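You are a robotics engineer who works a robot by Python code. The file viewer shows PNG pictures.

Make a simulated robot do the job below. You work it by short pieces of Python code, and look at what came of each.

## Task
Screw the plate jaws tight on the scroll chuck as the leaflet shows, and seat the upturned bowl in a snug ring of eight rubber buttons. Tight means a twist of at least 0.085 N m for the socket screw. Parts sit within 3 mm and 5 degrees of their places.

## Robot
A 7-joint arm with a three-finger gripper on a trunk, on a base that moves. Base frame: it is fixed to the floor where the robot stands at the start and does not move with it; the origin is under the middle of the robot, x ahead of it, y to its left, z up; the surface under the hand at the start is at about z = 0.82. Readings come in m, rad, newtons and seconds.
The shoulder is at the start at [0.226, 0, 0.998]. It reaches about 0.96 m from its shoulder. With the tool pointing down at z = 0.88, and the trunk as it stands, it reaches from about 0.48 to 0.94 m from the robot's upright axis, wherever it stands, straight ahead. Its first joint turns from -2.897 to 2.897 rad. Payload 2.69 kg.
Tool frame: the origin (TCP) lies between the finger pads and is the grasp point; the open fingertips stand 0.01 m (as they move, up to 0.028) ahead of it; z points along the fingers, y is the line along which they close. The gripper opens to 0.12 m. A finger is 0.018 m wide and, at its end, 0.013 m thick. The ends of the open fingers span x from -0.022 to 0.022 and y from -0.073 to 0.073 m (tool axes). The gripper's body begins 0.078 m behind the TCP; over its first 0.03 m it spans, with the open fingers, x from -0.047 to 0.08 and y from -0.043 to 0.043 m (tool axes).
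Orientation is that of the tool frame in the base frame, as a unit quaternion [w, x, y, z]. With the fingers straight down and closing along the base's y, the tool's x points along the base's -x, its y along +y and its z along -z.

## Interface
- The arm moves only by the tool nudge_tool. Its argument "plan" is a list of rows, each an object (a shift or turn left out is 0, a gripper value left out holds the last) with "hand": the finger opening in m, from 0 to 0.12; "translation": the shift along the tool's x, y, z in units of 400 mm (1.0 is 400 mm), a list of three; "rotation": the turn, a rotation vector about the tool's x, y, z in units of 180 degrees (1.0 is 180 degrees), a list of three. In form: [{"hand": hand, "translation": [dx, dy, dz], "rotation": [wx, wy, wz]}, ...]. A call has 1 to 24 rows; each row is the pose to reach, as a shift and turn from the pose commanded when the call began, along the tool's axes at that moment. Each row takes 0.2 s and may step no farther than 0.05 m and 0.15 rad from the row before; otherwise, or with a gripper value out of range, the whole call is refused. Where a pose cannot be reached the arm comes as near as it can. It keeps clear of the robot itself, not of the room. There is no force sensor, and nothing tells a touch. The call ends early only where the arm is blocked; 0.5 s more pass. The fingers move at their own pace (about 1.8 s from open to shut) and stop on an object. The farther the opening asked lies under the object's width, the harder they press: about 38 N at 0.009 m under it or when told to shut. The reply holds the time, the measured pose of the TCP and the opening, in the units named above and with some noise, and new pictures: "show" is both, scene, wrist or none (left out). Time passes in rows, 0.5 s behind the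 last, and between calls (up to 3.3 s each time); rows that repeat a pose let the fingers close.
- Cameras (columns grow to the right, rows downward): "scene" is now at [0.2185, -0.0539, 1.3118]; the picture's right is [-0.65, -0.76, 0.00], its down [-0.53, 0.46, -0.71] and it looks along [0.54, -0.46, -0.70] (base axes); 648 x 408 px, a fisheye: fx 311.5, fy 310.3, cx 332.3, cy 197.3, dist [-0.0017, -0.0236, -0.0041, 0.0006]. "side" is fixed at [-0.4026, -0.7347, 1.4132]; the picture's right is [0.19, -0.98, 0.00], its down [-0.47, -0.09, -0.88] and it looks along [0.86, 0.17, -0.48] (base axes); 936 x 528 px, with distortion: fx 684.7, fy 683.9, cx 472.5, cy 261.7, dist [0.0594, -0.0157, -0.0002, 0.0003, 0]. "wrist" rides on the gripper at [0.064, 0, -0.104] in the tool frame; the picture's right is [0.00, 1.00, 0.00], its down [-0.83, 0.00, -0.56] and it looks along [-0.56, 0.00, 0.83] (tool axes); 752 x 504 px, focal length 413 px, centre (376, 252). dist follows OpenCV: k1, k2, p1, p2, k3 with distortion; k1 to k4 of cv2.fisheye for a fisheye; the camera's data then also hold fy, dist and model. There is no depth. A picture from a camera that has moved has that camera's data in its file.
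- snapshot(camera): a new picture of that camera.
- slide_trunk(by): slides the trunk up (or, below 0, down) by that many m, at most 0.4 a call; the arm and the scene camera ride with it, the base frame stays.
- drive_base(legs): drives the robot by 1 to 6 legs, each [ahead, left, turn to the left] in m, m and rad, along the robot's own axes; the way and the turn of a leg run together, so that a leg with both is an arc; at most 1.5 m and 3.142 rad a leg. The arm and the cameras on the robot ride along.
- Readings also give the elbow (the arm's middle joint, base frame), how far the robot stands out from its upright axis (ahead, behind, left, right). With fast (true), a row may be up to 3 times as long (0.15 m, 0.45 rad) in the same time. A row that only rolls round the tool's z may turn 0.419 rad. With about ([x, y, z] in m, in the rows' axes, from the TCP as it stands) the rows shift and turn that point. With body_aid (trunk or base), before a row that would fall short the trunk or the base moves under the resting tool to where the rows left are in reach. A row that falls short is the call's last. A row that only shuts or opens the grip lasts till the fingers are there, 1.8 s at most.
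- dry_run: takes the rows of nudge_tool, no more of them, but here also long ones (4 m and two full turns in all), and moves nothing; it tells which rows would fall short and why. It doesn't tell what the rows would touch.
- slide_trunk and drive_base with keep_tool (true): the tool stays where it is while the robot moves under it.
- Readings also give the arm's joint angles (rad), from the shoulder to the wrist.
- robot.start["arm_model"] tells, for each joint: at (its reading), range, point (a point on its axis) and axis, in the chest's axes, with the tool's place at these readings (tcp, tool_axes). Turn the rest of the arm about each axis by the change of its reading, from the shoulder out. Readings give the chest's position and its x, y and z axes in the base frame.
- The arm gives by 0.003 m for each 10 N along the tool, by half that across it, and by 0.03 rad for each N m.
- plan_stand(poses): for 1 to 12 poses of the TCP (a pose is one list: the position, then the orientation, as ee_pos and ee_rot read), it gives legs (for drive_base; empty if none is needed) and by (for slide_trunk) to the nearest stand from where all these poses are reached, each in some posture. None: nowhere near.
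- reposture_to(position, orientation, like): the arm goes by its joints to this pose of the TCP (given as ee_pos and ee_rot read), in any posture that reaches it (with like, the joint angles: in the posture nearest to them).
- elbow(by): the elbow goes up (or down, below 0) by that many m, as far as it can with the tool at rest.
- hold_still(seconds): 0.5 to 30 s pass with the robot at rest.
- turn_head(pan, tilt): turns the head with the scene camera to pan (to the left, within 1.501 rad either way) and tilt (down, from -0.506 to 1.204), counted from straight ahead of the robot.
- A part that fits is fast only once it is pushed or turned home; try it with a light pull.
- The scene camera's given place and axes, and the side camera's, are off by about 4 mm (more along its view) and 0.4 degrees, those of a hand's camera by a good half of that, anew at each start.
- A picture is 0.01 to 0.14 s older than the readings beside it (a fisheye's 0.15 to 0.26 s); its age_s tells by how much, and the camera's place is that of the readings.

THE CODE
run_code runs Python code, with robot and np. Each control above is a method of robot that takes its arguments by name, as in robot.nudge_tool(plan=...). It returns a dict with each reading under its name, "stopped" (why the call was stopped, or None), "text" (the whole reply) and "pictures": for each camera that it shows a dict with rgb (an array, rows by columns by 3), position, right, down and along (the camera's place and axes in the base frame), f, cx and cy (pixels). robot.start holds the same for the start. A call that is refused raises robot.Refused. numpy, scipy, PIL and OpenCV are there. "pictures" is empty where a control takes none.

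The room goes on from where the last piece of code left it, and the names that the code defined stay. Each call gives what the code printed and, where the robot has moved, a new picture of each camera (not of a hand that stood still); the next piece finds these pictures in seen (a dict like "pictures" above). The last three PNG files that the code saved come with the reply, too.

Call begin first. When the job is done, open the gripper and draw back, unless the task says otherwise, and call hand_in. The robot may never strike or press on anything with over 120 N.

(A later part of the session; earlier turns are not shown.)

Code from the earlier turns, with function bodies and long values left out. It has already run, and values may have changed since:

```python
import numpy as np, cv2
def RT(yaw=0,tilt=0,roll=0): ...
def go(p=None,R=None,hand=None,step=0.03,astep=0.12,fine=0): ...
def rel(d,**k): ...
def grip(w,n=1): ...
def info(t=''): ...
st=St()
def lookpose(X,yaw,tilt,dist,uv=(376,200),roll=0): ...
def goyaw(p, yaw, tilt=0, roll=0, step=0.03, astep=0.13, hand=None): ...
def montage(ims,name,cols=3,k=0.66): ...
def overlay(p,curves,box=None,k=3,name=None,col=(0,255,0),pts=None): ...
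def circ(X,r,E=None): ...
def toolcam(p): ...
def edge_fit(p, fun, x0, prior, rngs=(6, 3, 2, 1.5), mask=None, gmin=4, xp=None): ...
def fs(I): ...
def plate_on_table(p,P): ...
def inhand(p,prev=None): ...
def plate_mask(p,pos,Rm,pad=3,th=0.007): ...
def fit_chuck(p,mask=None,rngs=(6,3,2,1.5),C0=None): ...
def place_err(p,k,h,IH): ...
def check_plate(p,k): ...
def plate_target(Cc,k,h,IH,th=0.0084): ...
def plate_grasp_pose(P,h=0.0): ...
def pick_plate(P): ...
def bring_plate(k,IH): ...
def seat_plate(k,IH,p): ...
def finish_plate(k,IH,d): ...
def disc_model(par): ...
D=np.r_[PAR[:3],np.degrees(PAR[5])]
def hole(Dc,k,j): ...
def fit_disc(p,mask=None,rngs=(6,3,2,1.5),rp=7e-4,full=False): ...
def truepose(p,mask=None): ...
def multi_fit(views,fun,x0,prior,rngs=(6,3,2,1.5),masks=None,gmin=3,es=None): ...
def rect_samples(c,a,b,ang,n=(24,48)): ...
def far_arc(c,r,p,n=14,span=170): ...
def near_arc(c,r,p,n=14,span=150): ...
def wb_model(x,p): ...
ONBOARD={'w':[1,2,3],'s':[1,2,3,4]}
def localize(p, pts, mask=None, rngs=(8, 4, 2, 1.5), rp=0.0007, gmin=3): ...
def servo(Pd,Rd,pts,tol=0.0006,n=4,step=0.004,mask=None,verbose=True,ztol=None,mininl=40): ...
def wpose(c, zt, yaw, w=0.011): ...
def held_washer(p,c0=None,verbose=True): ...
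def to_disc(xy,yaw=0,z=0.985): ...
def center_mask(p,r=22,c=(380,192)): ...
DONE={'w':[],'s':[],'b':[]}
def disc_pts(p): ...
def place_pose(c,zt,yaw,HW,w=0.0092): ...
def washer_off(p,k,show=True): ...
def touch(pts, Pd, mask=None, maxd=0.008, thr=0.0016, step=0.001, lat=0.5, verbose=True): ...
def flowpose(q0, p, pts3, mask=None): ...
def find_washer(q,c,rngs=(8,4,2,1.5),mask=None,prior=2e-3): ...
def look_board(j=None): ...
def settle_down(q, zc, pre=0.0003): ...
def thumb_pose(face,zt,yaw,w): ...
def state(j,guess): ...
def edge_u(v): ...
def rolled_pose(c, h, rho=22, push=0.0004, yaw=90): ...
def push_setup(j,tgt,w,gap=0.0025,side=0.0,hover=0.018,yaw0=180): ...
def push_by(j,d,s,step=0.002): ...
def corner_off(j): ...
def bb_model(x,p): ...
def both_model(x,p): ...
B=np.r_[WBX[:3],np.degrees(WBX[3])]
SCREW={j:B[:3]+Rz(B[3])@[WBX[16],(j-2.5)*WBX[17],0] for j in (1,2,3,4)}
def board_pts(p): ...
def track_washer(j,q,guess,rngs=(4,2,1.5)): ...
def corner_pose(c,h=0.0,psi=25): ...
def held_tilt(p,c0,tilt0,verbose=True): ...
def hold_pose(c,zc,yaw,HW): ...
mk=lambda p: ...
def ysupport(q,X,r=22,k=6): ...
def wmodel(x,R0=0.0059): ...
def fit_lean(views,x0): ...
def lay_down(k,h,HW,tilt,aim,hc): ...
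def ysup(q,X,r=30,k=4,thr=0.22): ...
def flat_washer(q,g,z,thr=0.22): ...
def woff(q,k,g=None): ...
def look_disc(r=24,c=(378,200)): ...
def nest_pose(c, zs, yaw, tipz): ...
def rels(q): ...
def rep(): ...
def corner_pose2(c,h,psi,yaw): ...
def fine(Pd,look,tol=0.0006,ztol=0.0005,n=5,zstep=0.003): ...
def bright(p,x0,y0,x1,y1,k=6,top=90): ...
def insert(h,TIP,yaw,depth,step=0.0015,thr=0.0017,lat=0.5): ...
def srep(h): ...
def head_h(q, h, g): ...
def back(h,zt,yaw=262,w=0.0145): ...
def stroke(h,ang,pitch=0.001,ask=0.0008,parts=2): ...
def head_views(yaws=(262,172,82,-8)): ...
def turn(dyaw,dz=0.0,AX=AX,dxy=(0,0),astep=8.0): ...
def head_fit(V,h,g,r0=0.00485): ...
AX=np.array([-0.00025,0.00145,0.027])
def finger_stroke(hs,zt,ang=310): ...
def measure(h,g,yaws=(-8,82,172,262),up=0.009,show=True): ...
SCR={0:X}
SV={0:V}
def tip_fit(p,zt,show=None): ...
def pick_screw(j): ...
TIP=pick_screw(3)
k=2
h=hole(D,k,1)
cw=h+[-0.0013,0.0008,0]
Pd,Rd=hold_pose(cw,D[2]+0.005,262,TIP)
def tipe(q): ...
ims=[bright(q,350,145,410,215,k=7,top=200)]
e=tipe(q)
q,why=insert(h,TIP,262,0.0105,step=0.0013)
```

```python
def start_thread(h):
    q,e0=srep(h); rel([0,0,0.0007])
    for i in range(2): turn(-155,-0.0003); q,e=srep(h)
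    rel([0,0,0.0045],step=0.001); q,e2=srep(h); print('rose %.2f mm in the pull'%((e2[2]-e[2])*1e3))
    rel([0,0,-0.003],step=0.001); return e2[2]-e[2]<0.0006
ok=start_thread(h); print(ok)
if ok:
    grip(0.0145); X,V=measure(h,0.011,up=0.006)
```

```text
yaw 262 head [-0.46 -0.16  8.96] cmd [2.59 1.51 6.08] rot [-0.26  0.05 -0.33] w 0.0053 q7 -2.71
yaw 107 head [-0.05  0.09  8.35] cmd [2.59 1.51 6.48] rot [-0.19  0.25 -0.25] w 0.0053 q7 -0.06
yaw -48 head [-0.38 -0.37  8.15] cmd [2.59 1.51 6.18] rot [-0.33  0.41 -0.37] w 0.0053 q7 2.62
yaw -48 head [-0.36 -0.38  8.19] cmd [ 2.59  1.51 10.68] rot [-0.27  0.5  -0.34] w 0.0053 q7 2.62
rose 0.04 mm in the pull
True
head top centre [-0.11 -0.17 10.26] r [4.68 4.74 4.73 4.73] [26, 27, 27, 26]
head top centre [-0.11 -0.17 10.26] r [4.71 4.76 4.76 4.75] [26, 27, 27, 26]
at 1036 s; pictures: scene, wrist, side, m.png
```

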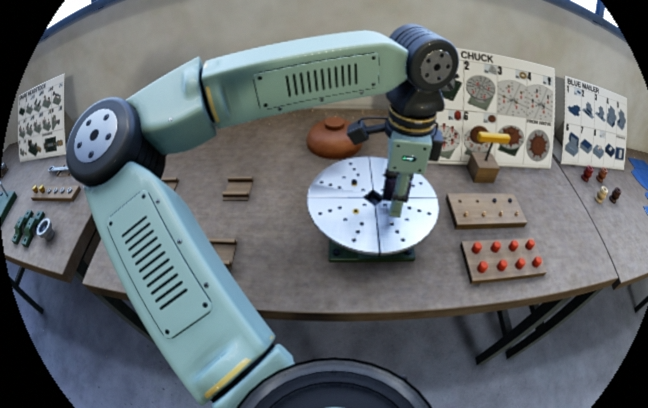

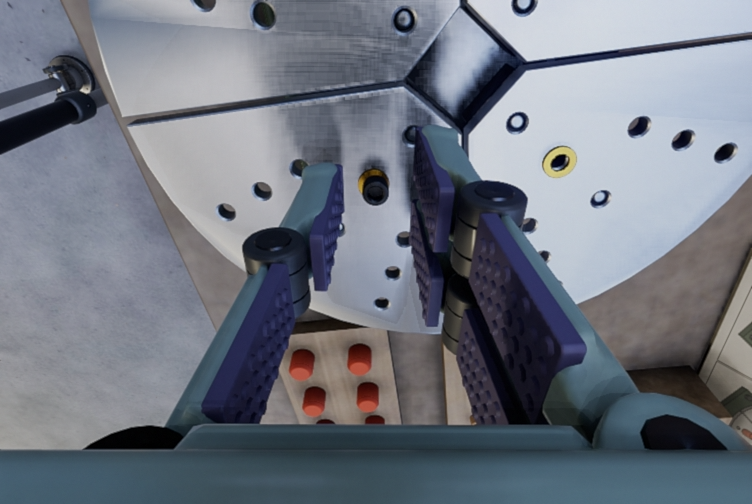

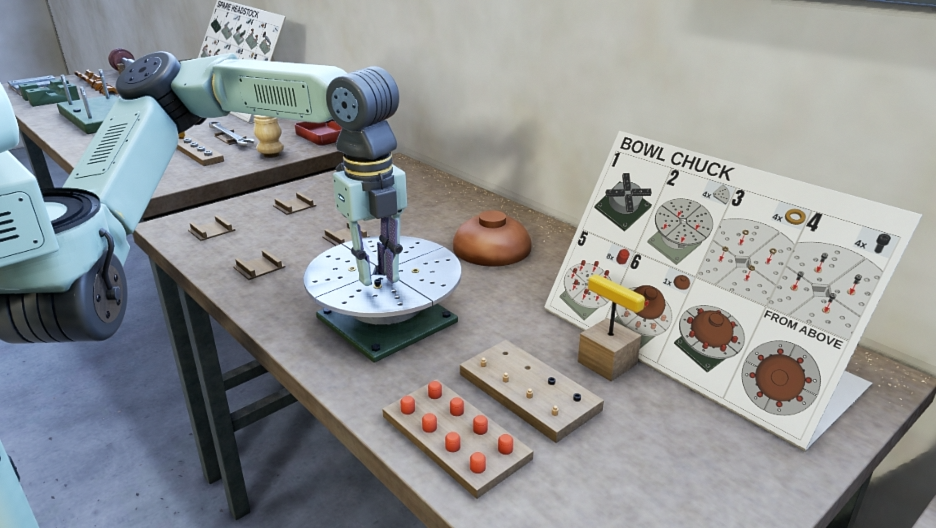

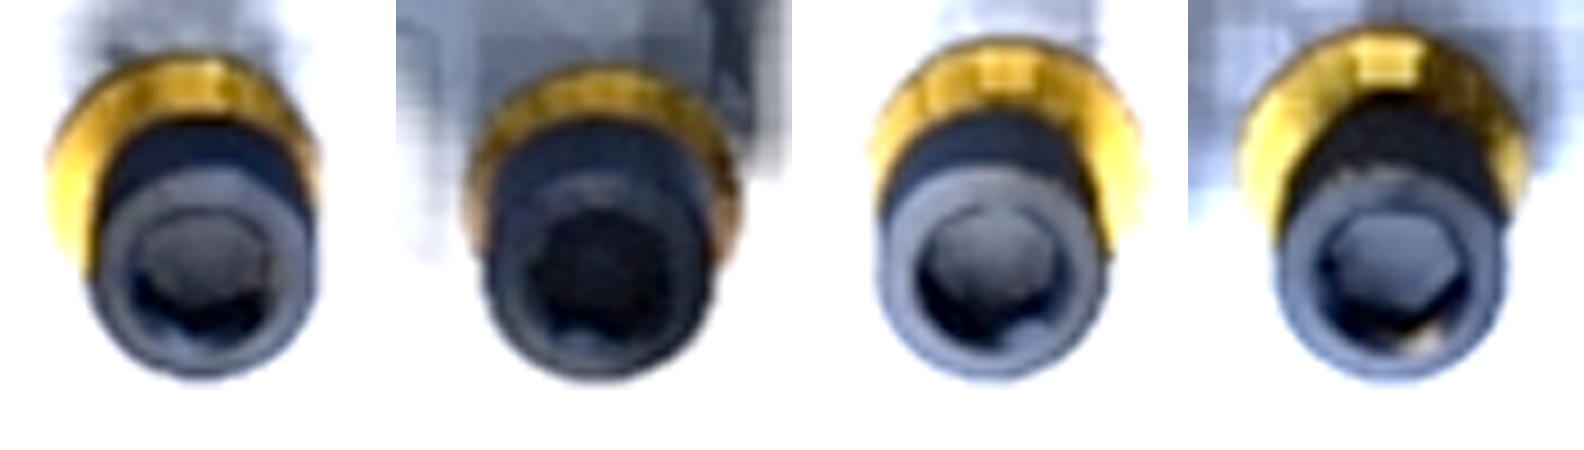

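```python
def insert(h,TIP,yaw,depth,step=0.0015,thr=0.0017,lat=0.5):
    q=look_disc(); z0=q['TP'][2]; c0=st.cp[2]; zs=[]
    while True:
        tip=q['TP']+q['TR']@TIP; e=tip-h; lag=(c0-st.cp[2])-(z0-q['TP'][2]); zs.append(e[2])
        print('  tip',np.round(e*1e3,2),'lag %.2f'%(lag*1e3),'w',st.w)
        if lag>thr and len(zs)>1 and zs[-2]-zs[-1]<0.0006: return q,'stop'
        if e[2]<-depth: return q,'depth'
        d=np.r_[np.where((abs(e[:2])>0.0005)&(e[2]>0.0005),-e[:2]*lat,0),-step]; rel(d,step=0.001); q=look_disc()
hs=np.r_[X[:2],h[2]]
finger_stroke(hs,0.0328,320); finger_stroke(hs,0.0322,320)
X,V=measure(h,0.0085); SCR[2]=X; SV[2]=V
```

```text
need [-2.49 -1.95 -7.41]
  need [ 0.55 -0.48 -2.51]
  need [-0.43 -0.43  1.03]
  need [-0.08 -0.37 -0.52]
yaw 262 head [-0.25 -0.05  6.25] cmd [ 0.29 -0.9   5.89] rot [ 0.    0.01 -0.18] w 0.0061 q7 -2.73
yaw 102 head [0.09 0.18 5.73] cmd [ 0.29 -0.9   5.44] rot [ 0.04 -0.03 -0.47] w 0.0051 q7 0.02
yaw -58 head [-0.3  -0.2   5.47] cmd [ 0.29 -0.9   5.  ] rot [ 0.39  0.13 -0.14] w 0.0051 q7 2.77
sank 0.78 over 320 deg
  need [1.11 1.09 0.54]
  need [ 0.03  0.07 -0.59]
yaw 262 head [-0.36 -0.12  5.64] cmd [ 1.07 -0.14  5.38] rot [-0.06 -0.07 -0.2 ] w 0.0053 q7 -2.72
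yaw 102 head [0.11 0.25 5.23] cmd [ 1.07 -0.14  4.93] rot [ 0.32  0.08 -0.22] w 0.0053 q7 0.01
yaw -58 head [-0.24 -0.2   5.06] cmd [ 1.07 -0.14  4.49] rot [-0.05  0.13 -0.21] w 0.0053 q7 2.77
sank 0.59 over 320 deg
head top centre [-0.14 -0.14  8.41] r [4.74 4.76 4.82 4.79] [27, 26, 24, 26]
head top centre [-0.14 -0.14  8.42] r [4.75 4.76 4.83 4.79] [27, 26, 24, 26]
at 1089 s; pictures: scene, wrist, side, m.png
```

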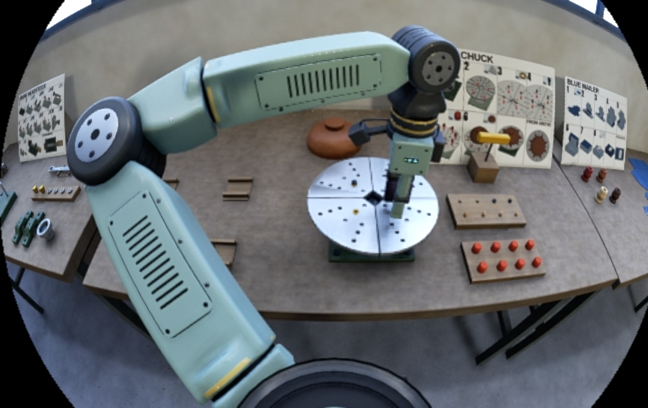

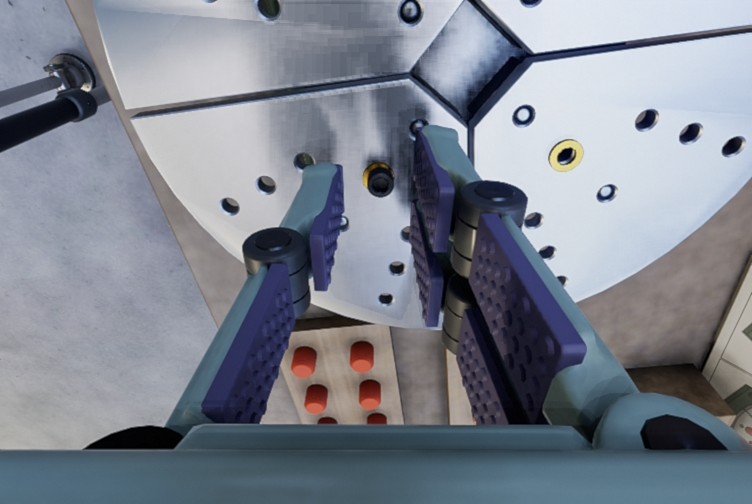

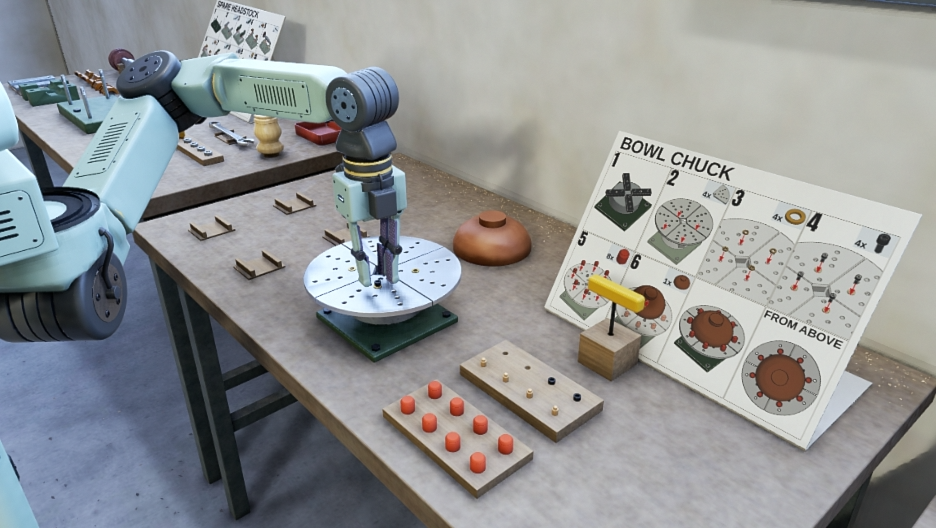

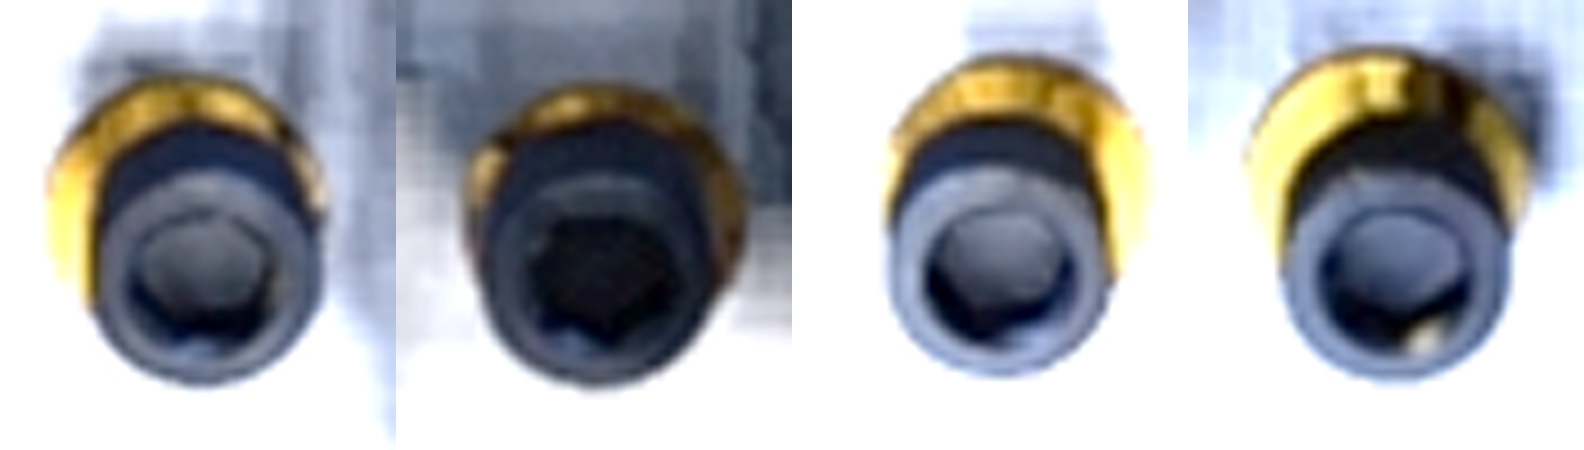

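```python
def fetch(j):
    rel([0,0,0.03],step=0.01); c=np.array(SCREW[j]); goyaw(np.array([c[0],c[1],0.985]),180,0,0,step=0.03); return pick_screw(j)
def bring(k,TIP,off=(0,0)):
    h=hole(D,k,1); rel([0,0,0.085],step=0.015)
    Pd,Rd=hold_pose(h,D[2]+0.03,262,TIP); goyaw(Pd,262,0,0,step=0.025)
    cw=h+[off[0],off[1],0]; Pd,Rd=hold_pose(cw,D[2]+0.005,262,TIP); go(Pd,Rd,step=0.006)
    q,d=fine(Pd,look_disc,tol=0.00055,ztol=0.001,n=4)
    overlay(q,[circ(h+[0,0,0.0016],0.0033),circ(h+[0,0,0.0016],0.006),circ(q['TP']+q['TR']@TIP,0.0026)],(340,130,420,220),8,'o.png'); return h
TIP=fetch(2)
assert abs(TIP[0]+0.0004)<0.0012 and abs(TIP[1]-0.001)<0.0012
k=1; h=bring(1,TIP,(-0.0002,0))
```

```text
need [ 0.43  0.22 -8.12]
  need [-0.67 -0.36 -0.45]
  need [-0.72  0.74 -0.38]
  need [ 0.31 -0.33 -0.45]
  need [ 0.05 -1.02 -2.06]
  need [ 0.22 -0.5  -0.25]
0.0059 [ 0.16  2.12 29.24]
w 0.0059
w 0.0059
tip in hand [-0.74  1.26] z 43.2 n 17/17 inl 17 med 0.19 sd [0.09 0.1 ]
  need [ 0.03  0.4  -1.17]
  need [ 0.    0.37 -0.14]
at 1122 s; pictures: scene, wrist, side, m.png, o.png
```

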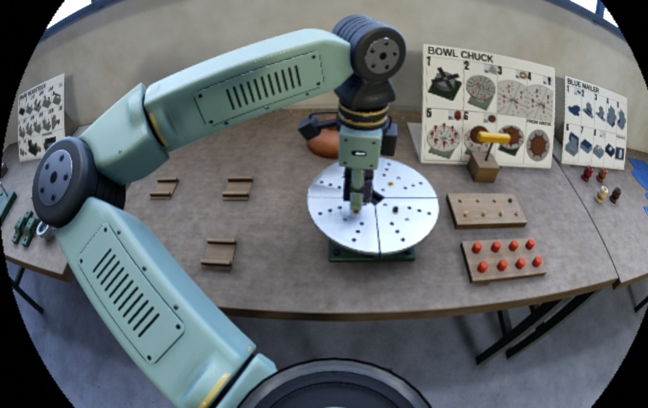

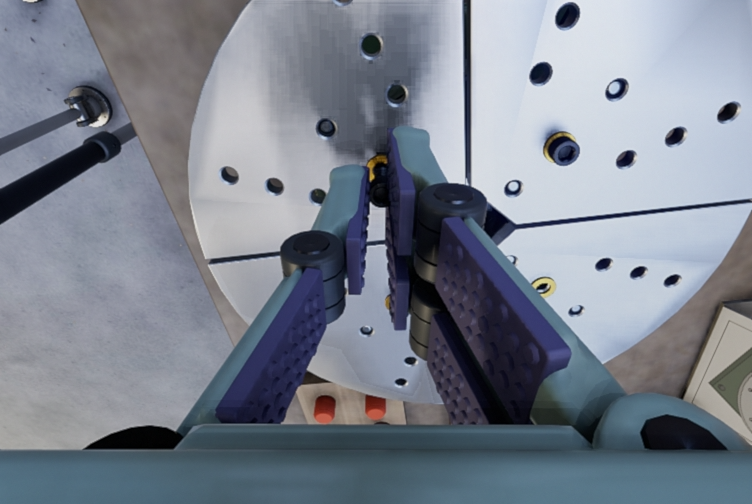

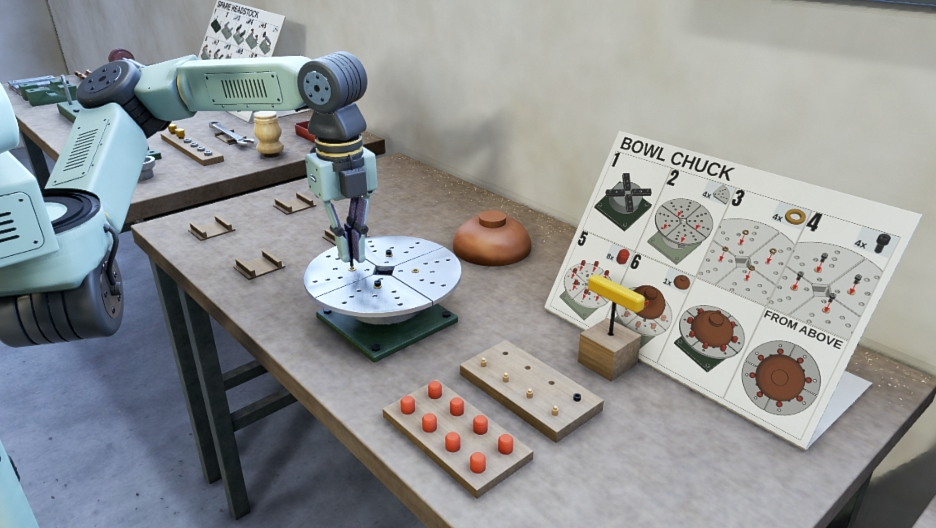

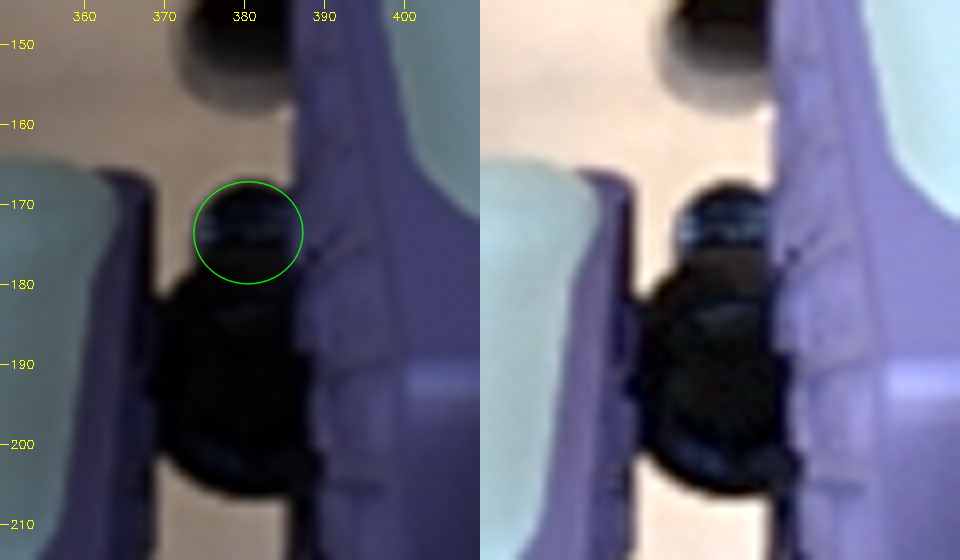

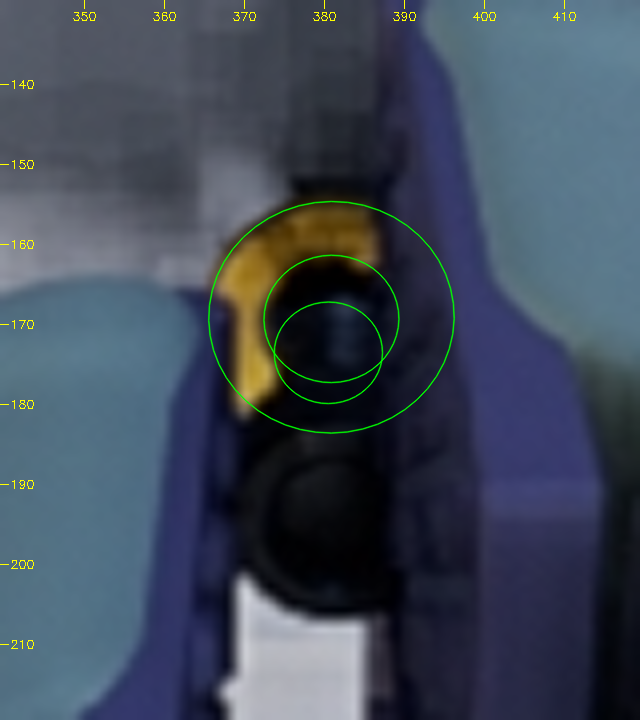

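```python
def seat_and_start(h,TIP):
    q,why=insert(h,TIP,262,0.0105,step=0.0013); e=q['TP']+q['TR']@TIP-h; print(why)
    assert why=='stop' and e[2]<-0.007
    ok=start_thread(h); print(ok); assert ok
    grip(0.0145); return measure(h,0.0105,up=0.006)
X,V=seat_and_start(h,TIP)
```

```text
tip [-0.22 -0.24  5.14] lag 0.00 w 0.006
  tip [-1.28  0.74  4.13] lag 0.29 w 0.006
  tip [-0.23  0.75  3.13] lag 0.59 w 0.006
  tip [ 0.87 -0.23  1.8 ] lag 0.56 w 0.006
  tip [ 0.87 -0.23  1.79] lag 1.84 w 0.006
stop
Traceback (most recent call last):
  File "code131", line 6, in <module>
    X,V=seat_and_start(h,TIP)
        ~~~~~~~~~~~~~~^^^^^^^
  File "code131", line 3, in seat_and_start
    assert why=='stop' and e[2]<-0.007
           ^^^^^^^^^^^^^^^^^^^^^^^^^^^
AssertionError
at 1128 s; pictures: scene, wrist, side
```

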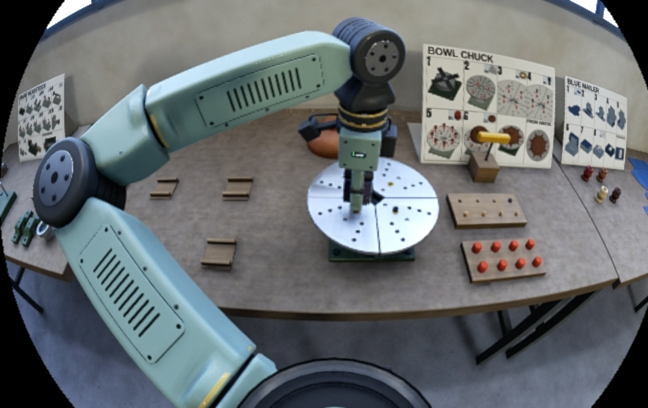

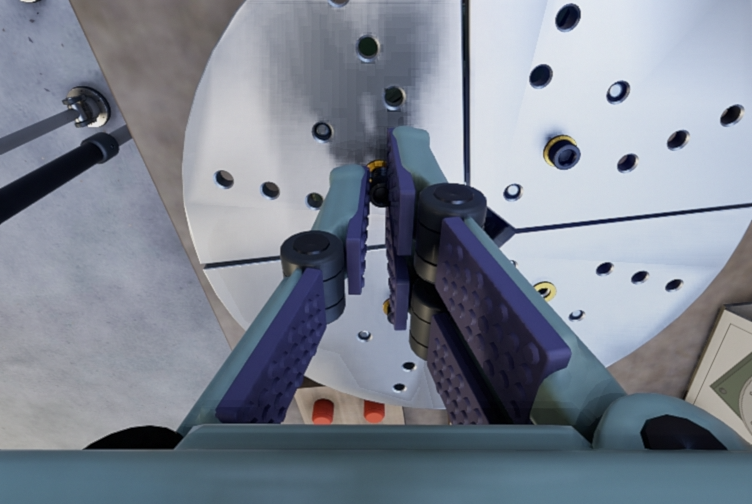

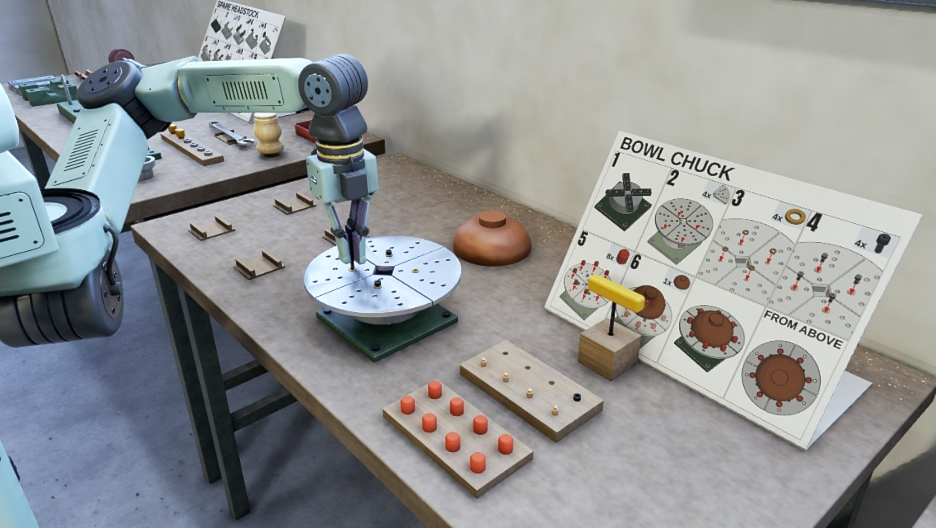

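```python
def enter(h,TIP,cw,ztop=0.0018,tries=4,tol=0.0006,look=None,zin=None):
    look=look or look_disc; zin=ztop-0.0012 if zin is None else zin
    for t in range(tries):
        Pd=np.r_[cw[:2],h[2]+ztop+0.0013]-st.cR@TIP; q,d=fine(Pd,look,tol=tol,ztol=0.0007,n=6)
        rel([0,0,-0.003],step=0.001); q=look(); e=q['TP']+q['TR']@TIP-h; print('  in?',np.round(e*1e3,2))
        if e[2]<zin: return q
        rel([0,0,0.003],step=0.001)
    raise RuntimeError('did not enter')
rel([-0.0004,0,0.003],step=0.001)
q=enter(h,TIP,h+[-0.0003,0.0001,0])
X,V=seat_and_start(h,TIP)
```

```text
need [ 0.92  0.34 -0.14]
  need [-0.05  1.34 -0.1 ]
  need [-0.11  0.38 -0.08]
  in? [-0.25  0.4   0.27]
  tip [-0.25  0.37  0.28] lag 0.00 w 0.006
  tip [-1.12  0.27 -0.59] lag 0.44 w 0.006
  tip [-0.3   0.99 -2.08] lag 0.25 w 0.006
  tip [-0.9   0.59 -3.77] lag -0.14 w 0.006
  tip [ 0.06  0.6  -3.86] lag 1.06 w 0.006
  tip [ 0.13 -0.42 -6.36] lag -0.13 w 0.006
  tip [-0.21 -0.64 -8.3 ] lag -0.77 w 0.006
  tip [-0.21 -0.6  -8.24] lag 0.58 w 0.006
  tip [-0.22 -0.55 -8.24] lag 1.88 w 0.0058
stop
yaw 262 head [ 0.04 -0.13  7.96] cmd [0.5  0.93 4.82] rot [ 0.06  0.08 -0.33] w 0.0058 q7 -2.59
yaw 107 head [-0.06 -0.01  7.77] cmd [0.5  0.93 5.22] rot [-0.07  0.23 -0.02] w 0.0058 q7 0.07
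yaw -48 head [-0.03 -0.44  7.37] cmd [0.5  0.93 4.92] rot [-0.04  0.11 -0.4 ] w 0.0058 q7 2.77
yaw -48 head [-0.01 -0.44  7.73] cmd [0.5  0.93 9.42] rot [-0.08  0.17 -0.17] w 0.0058 q7 2.77
rose 0.36 mm in the pull
True
head top centre [-0.08 -0.09 10.05] r [4.74 4.78 4.72 4.76] [26, 27, 26, 26]
head top centre [-0.08 -0.09 10.05] r [4.75 4.8  4.74 4.78] [26, 27, 26, 26]
at 1168 s; pictures: scene, wrist, side, m.png
```

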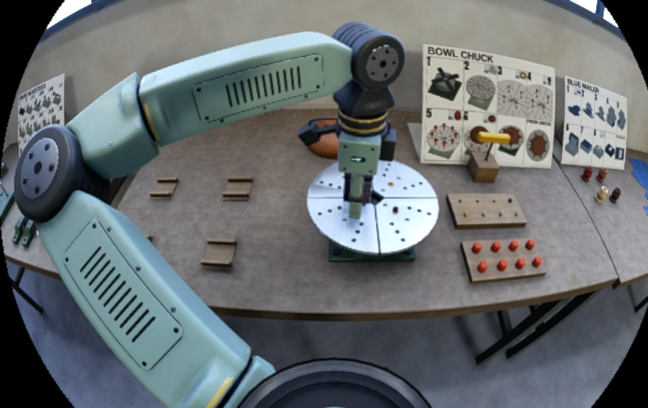

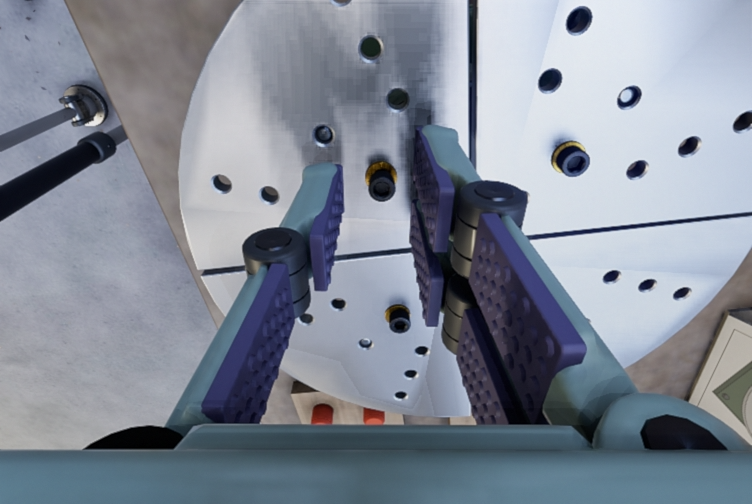

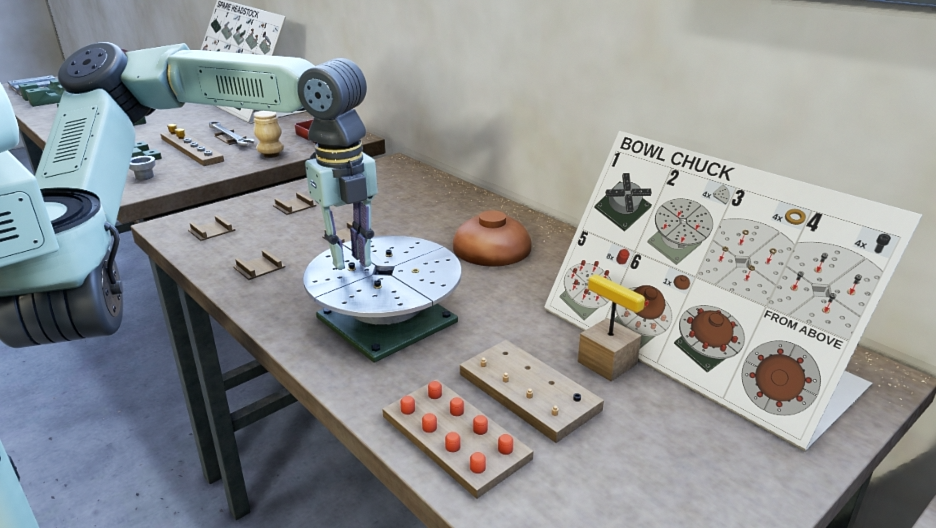

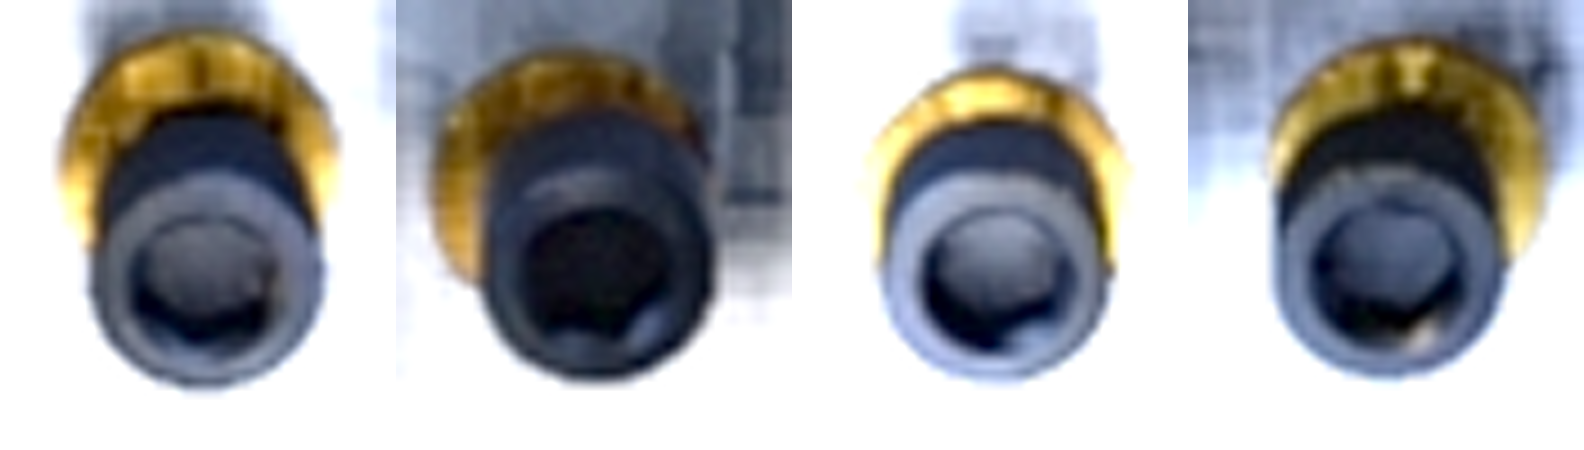

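```python
hs=np.r_[X[:2],h[2]]
finger_stroke(hs,0.0328,310); finger_stroke(hs,0.0322,310)
X,V=measure(h,0.0085,show=False); SCR[1]=X; SV[1]=V
TIP=fetch(1)
assert abs(TIP[0]+0.0004)<0.0012 and abs(TIP[1]-0.001)<0.0012
k=3; h=bring(3,TIP,(0.0001,-0.0002))
```

```text
need [-0.06 -0.32 -6.72]
  need [-0.07 -0.57 -1.68]
  need [-0.11 -0.59  0.33]
  need [-0.24  0.46  0.35]
yaw 262 head [ 0.12 -0.2   5.16] cmd [0.58 0.22 4.74] rot [ 0.12 -0.09 -0.09] w 0.0063 q7 -2.56
yaw 107 head [-0.09  0.18  4.7 ] cmd [0.58 0.22 4.31] rot [0.34 0.18 0.04] w 0.0061 q7 0.08
yaw -48 head [-0.15 -0.32  4.18] cmd [0.58 0.22 3.88] rot [-0.04 -0.08 -0.17] w 0.0054 q7 2.75
sank 0.98 over 310 deg
  need [-0.53  0.25  0.98]
  need [-0.59 -0.73 -0.03]
  need [ 0.57 -0.8   0.03]
  need [0.41 0.24 0.02]
yaw 262 head [ 0.16 -0.16  4.73] cmd [ 0.2  -0.86  4.57] rot [ 0.31 -0.04 -0.14] w 0.0069 q7 -2.56
yaw 107 head [-0.16  0.19  4.23] cmd [ 0.2  -0.86  4.14] rot [ 0.2   0.2  -0.03] w 0.0064 q7 0.08
yaw -48 head [-0.   -0.23  3.8 ] cmd [ 0.2  -0.86  3.71] rot [ 0.39 -0.04 -0.22] w 0.0064 q7 2.77
sank 0.93 over 310 deg
head top centre [-0.1  -0.12  8.47] r [4.8  4.83 4.8  4.76] [27, 26, 26, 26]
head top centre [-0.1  -0.12  8.47] r [4.8  4.83 4.8  4.76] [27, 26, 26, 26]
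  need [ 0.42 -0.9  -7.81]
  need [-0.88  0.08  0.7 ]
  need [ 0.12 -0.19  0.49]
  need [-0.64  0.93 -2.47]
  need [ 0.99  1.32 -0.03]
  need [ 0.49  0.59 -0.02]
0.0059 [-0.54  1.98 29.06]
w 0.0059
w 0.0056
tip in hand [-0.52  1.57] z 43.1 n 17/17 inl 17 med 0.10 sd [0.09 0.1 ]
  need [ 0.73  0.44 -1.13]
  need [-0.36 -0.67 -0.02]
  need [-0.28  0.52 -0.03]
at 1258 s; pictures: scene, wrist, side, m.png, o.png
```

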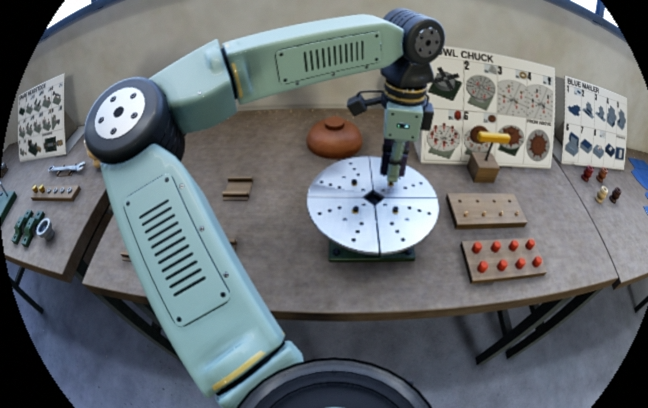

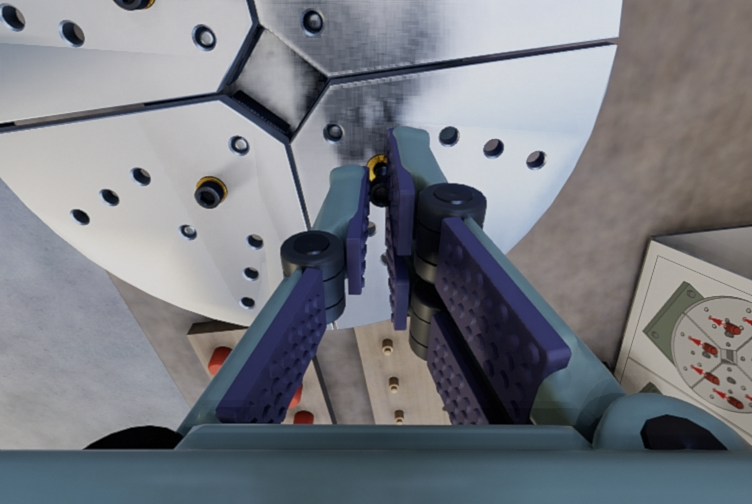

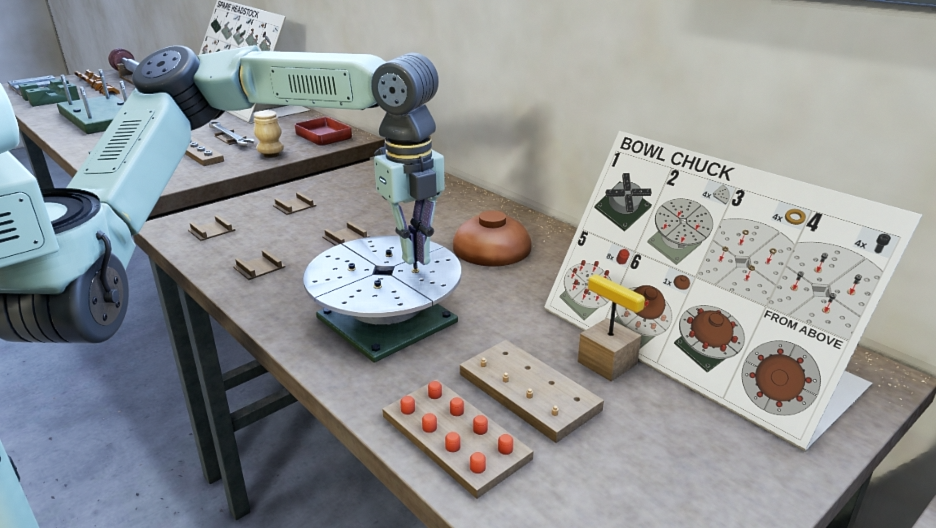

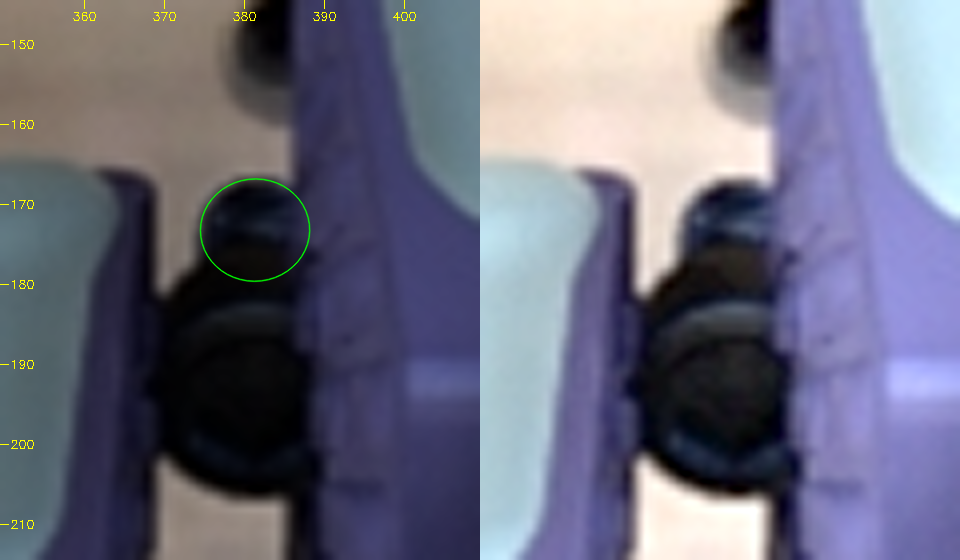

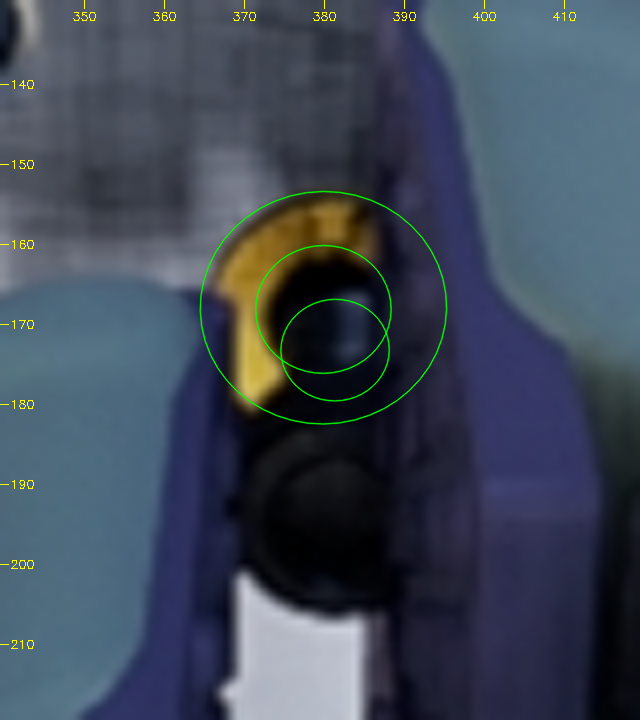

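```python
q=enter(h,TIP,h+[0.0002,-0.0003,0])
X,V=seat_and_start(h,TIP)
```

```text
need [-0.2   0.41 -1.9 ]
  need [-0.11  0.36  0.1 ]
  in? [ 1.02 -0.81 -0.79]
  tip [ 1.02 -0.87 -0.82] lag 0.00 w 0.0056
  tip [ 0.71  0.07 -2.01] lag 0.10 w 0.0056
  tip [ 0.64  0.06 -3.34] lag 0.08 w 0.0056
  tip [ 0.59 -0.87 -4.34] lag 0.38 w 0.0056
  tip [-0.36 -0.93 -6.44] lag -0.43 w 0.0056
  tip [-0.34 -0.91 -6.4 ] lag 0.92 w 0.0056
  tip [ 0.11 -0.58 -8.54] lag 0.07 w 0.0056
  tip [ 0.11 -0.52 -8.48] lag 1.43 w 0.0056
  tip [ 0.11 -0.61 -8.52] lag 2.70 w 0.0056
stop
yaw 262 head [-0.02 -0.35  7.53] cmd [ 0.52 -0.07  4.97] rot [-0.02 -0.12 -0.35] w 0.0056 q7 -2.58
yaw 107 head [0.27 0.38 7.69] cmd [ 0.52 -0.07  5.37] rot [-0.16 -0.24 -0.07] w 0.0056 q7 0.07
yaw -48 head [ 0.55 -0.35  7.44] cmd [ 0.52 -0.07  5.07] rot [ 0.01 -0.22  0.06] w 0.0056 q7 2.75
yaw -48 head [ 0.59 -0.37  7.48] cmd [ 0.52 -0.07  9.57] rot [-0.01 -0.12  0.18] w 0.0056 q7 2.75
rose 0.04 mm in the pull
True
head top centre [ 0.26  0.01 10.16] r [4.75 4.72 4.73 4.75] [27, 26, 26, 26]
head top centre [ 0.26  0.01 10.16] r [4.76 4.74 4.75 4.76] [27, 26, 26, 26]
at 1297 s; pictures: scene, wrist, side, m.png
```

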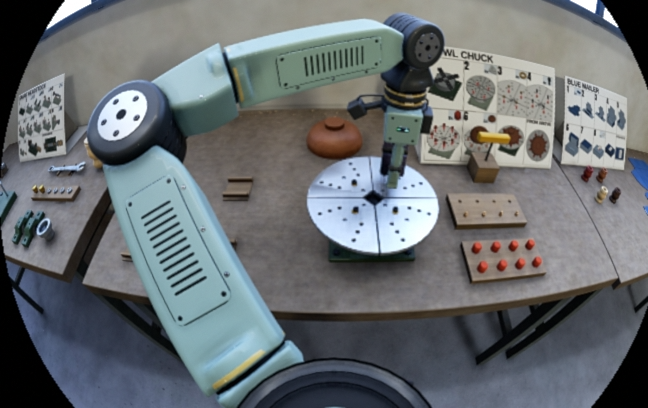

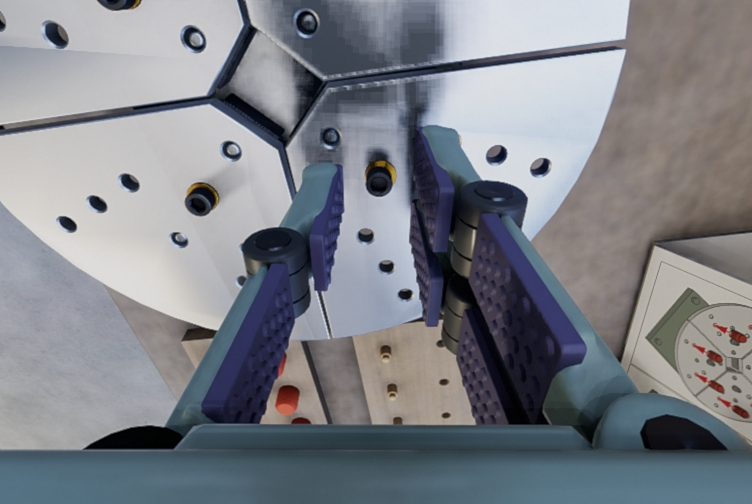

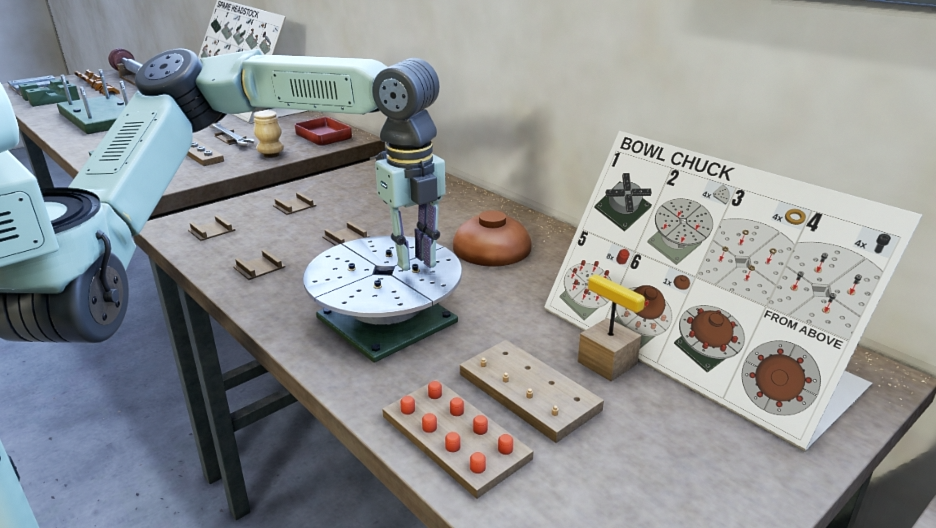

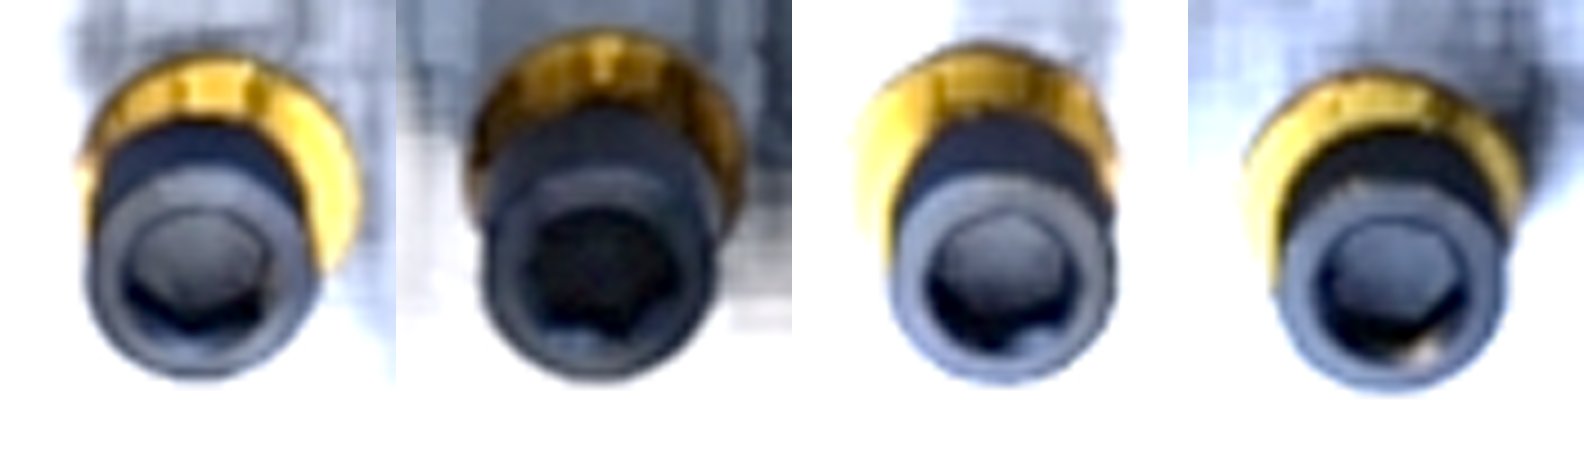

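```python
hs=np.r_[X[:2],h[2]]
finger_stroke(hs,0.0328,315); finger_stroke(hs,0.0322,315)
X,V=measure(h,0.0085); SCR[3]=X; SV[3]=V
rel([0,0,0.05],step=0.015)
KX=np.array([0.795,-0.37,0.90]); KV=[]
goyaw(np.array([0.70,-0.30,1.03]),0,0,0,step=0.03,hand=0.08)
for yaw,tilt,dist in [(0,0,0.26),(90,0,0.26)]:
    P,R=lookpose(KX,yaw,tilt,dist,(376,190)); print(P, min((P+R@[sx*0.022,sy*0.05,0.029])[2] for sx in(-1,1) for sy in(-1,1)))
```

```text
need [-0.48  0.71 -8.16]
  need [ 0.16  0.26 -1.02]
  need [ 0.32  0.16 -0.05]
yaw 262 head [-0.31  0.05  5.81] cmd [-0.07  0.41  5.86] rot [-0.09 -0.09 -0.19] w 0.0061 q7 -2.58
yaw 104 head [0.22 0.46 5.62] cmd [-0.07  0.41  5.42] rot [-0.01 -0.14 -0.21] w 0.0051 q7 0.12
yaw -53 head [ 0.2  -0.46  5.52] cmd [-0.07  0.41  4.98] rot [-0.06 -0.26 -0.28] w 0.0051 q7 2.85
sank 0.29 over 315 deg
  need [0.72 0.31 0.24]
  need [0.7  0.35 0.28]
  need [ 0.03 -0.92  0.95]
  need [-0.25  0.26  0.19]
yaw 262 head [-0.3  -0.27  5.07] cmd [ 0.92 -0.23  5.65] rot [-0.09 -0.11 -0.04] w 0.0064 q7 -2.59
yaw 104 head [0.22 0.55 4.84] cmd [ 0.92 -0.23  5.21] rot [ 0.27  0.19 -0.1 ] w 0.0052 q7 0.13
yaw -53 head [ 0.21 -0.52  4.8 ] cmd [ 0.92 -0.23  4.78] rot [ 0.34  0.21 -0.17] w 0.0052 q7 2.84
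sank 0.26 over 315 deg
head top centre [0.35 0.01 8.53] r [4.77 4.72 4.74 4.73] [26, 27, 26, 26]
head top centre [0.35 0.01 8.53] r [4.77 4.71 4.74 4.73] [26, 27, 26, 26]
[ 0.7484 -0.3702  1.0325] 1.0035078226064433
[ 0.7952 -0.4166  1.0325] 1.0035078226064433
at 1359 s; pictures: scene, wrist, side, m.png
```

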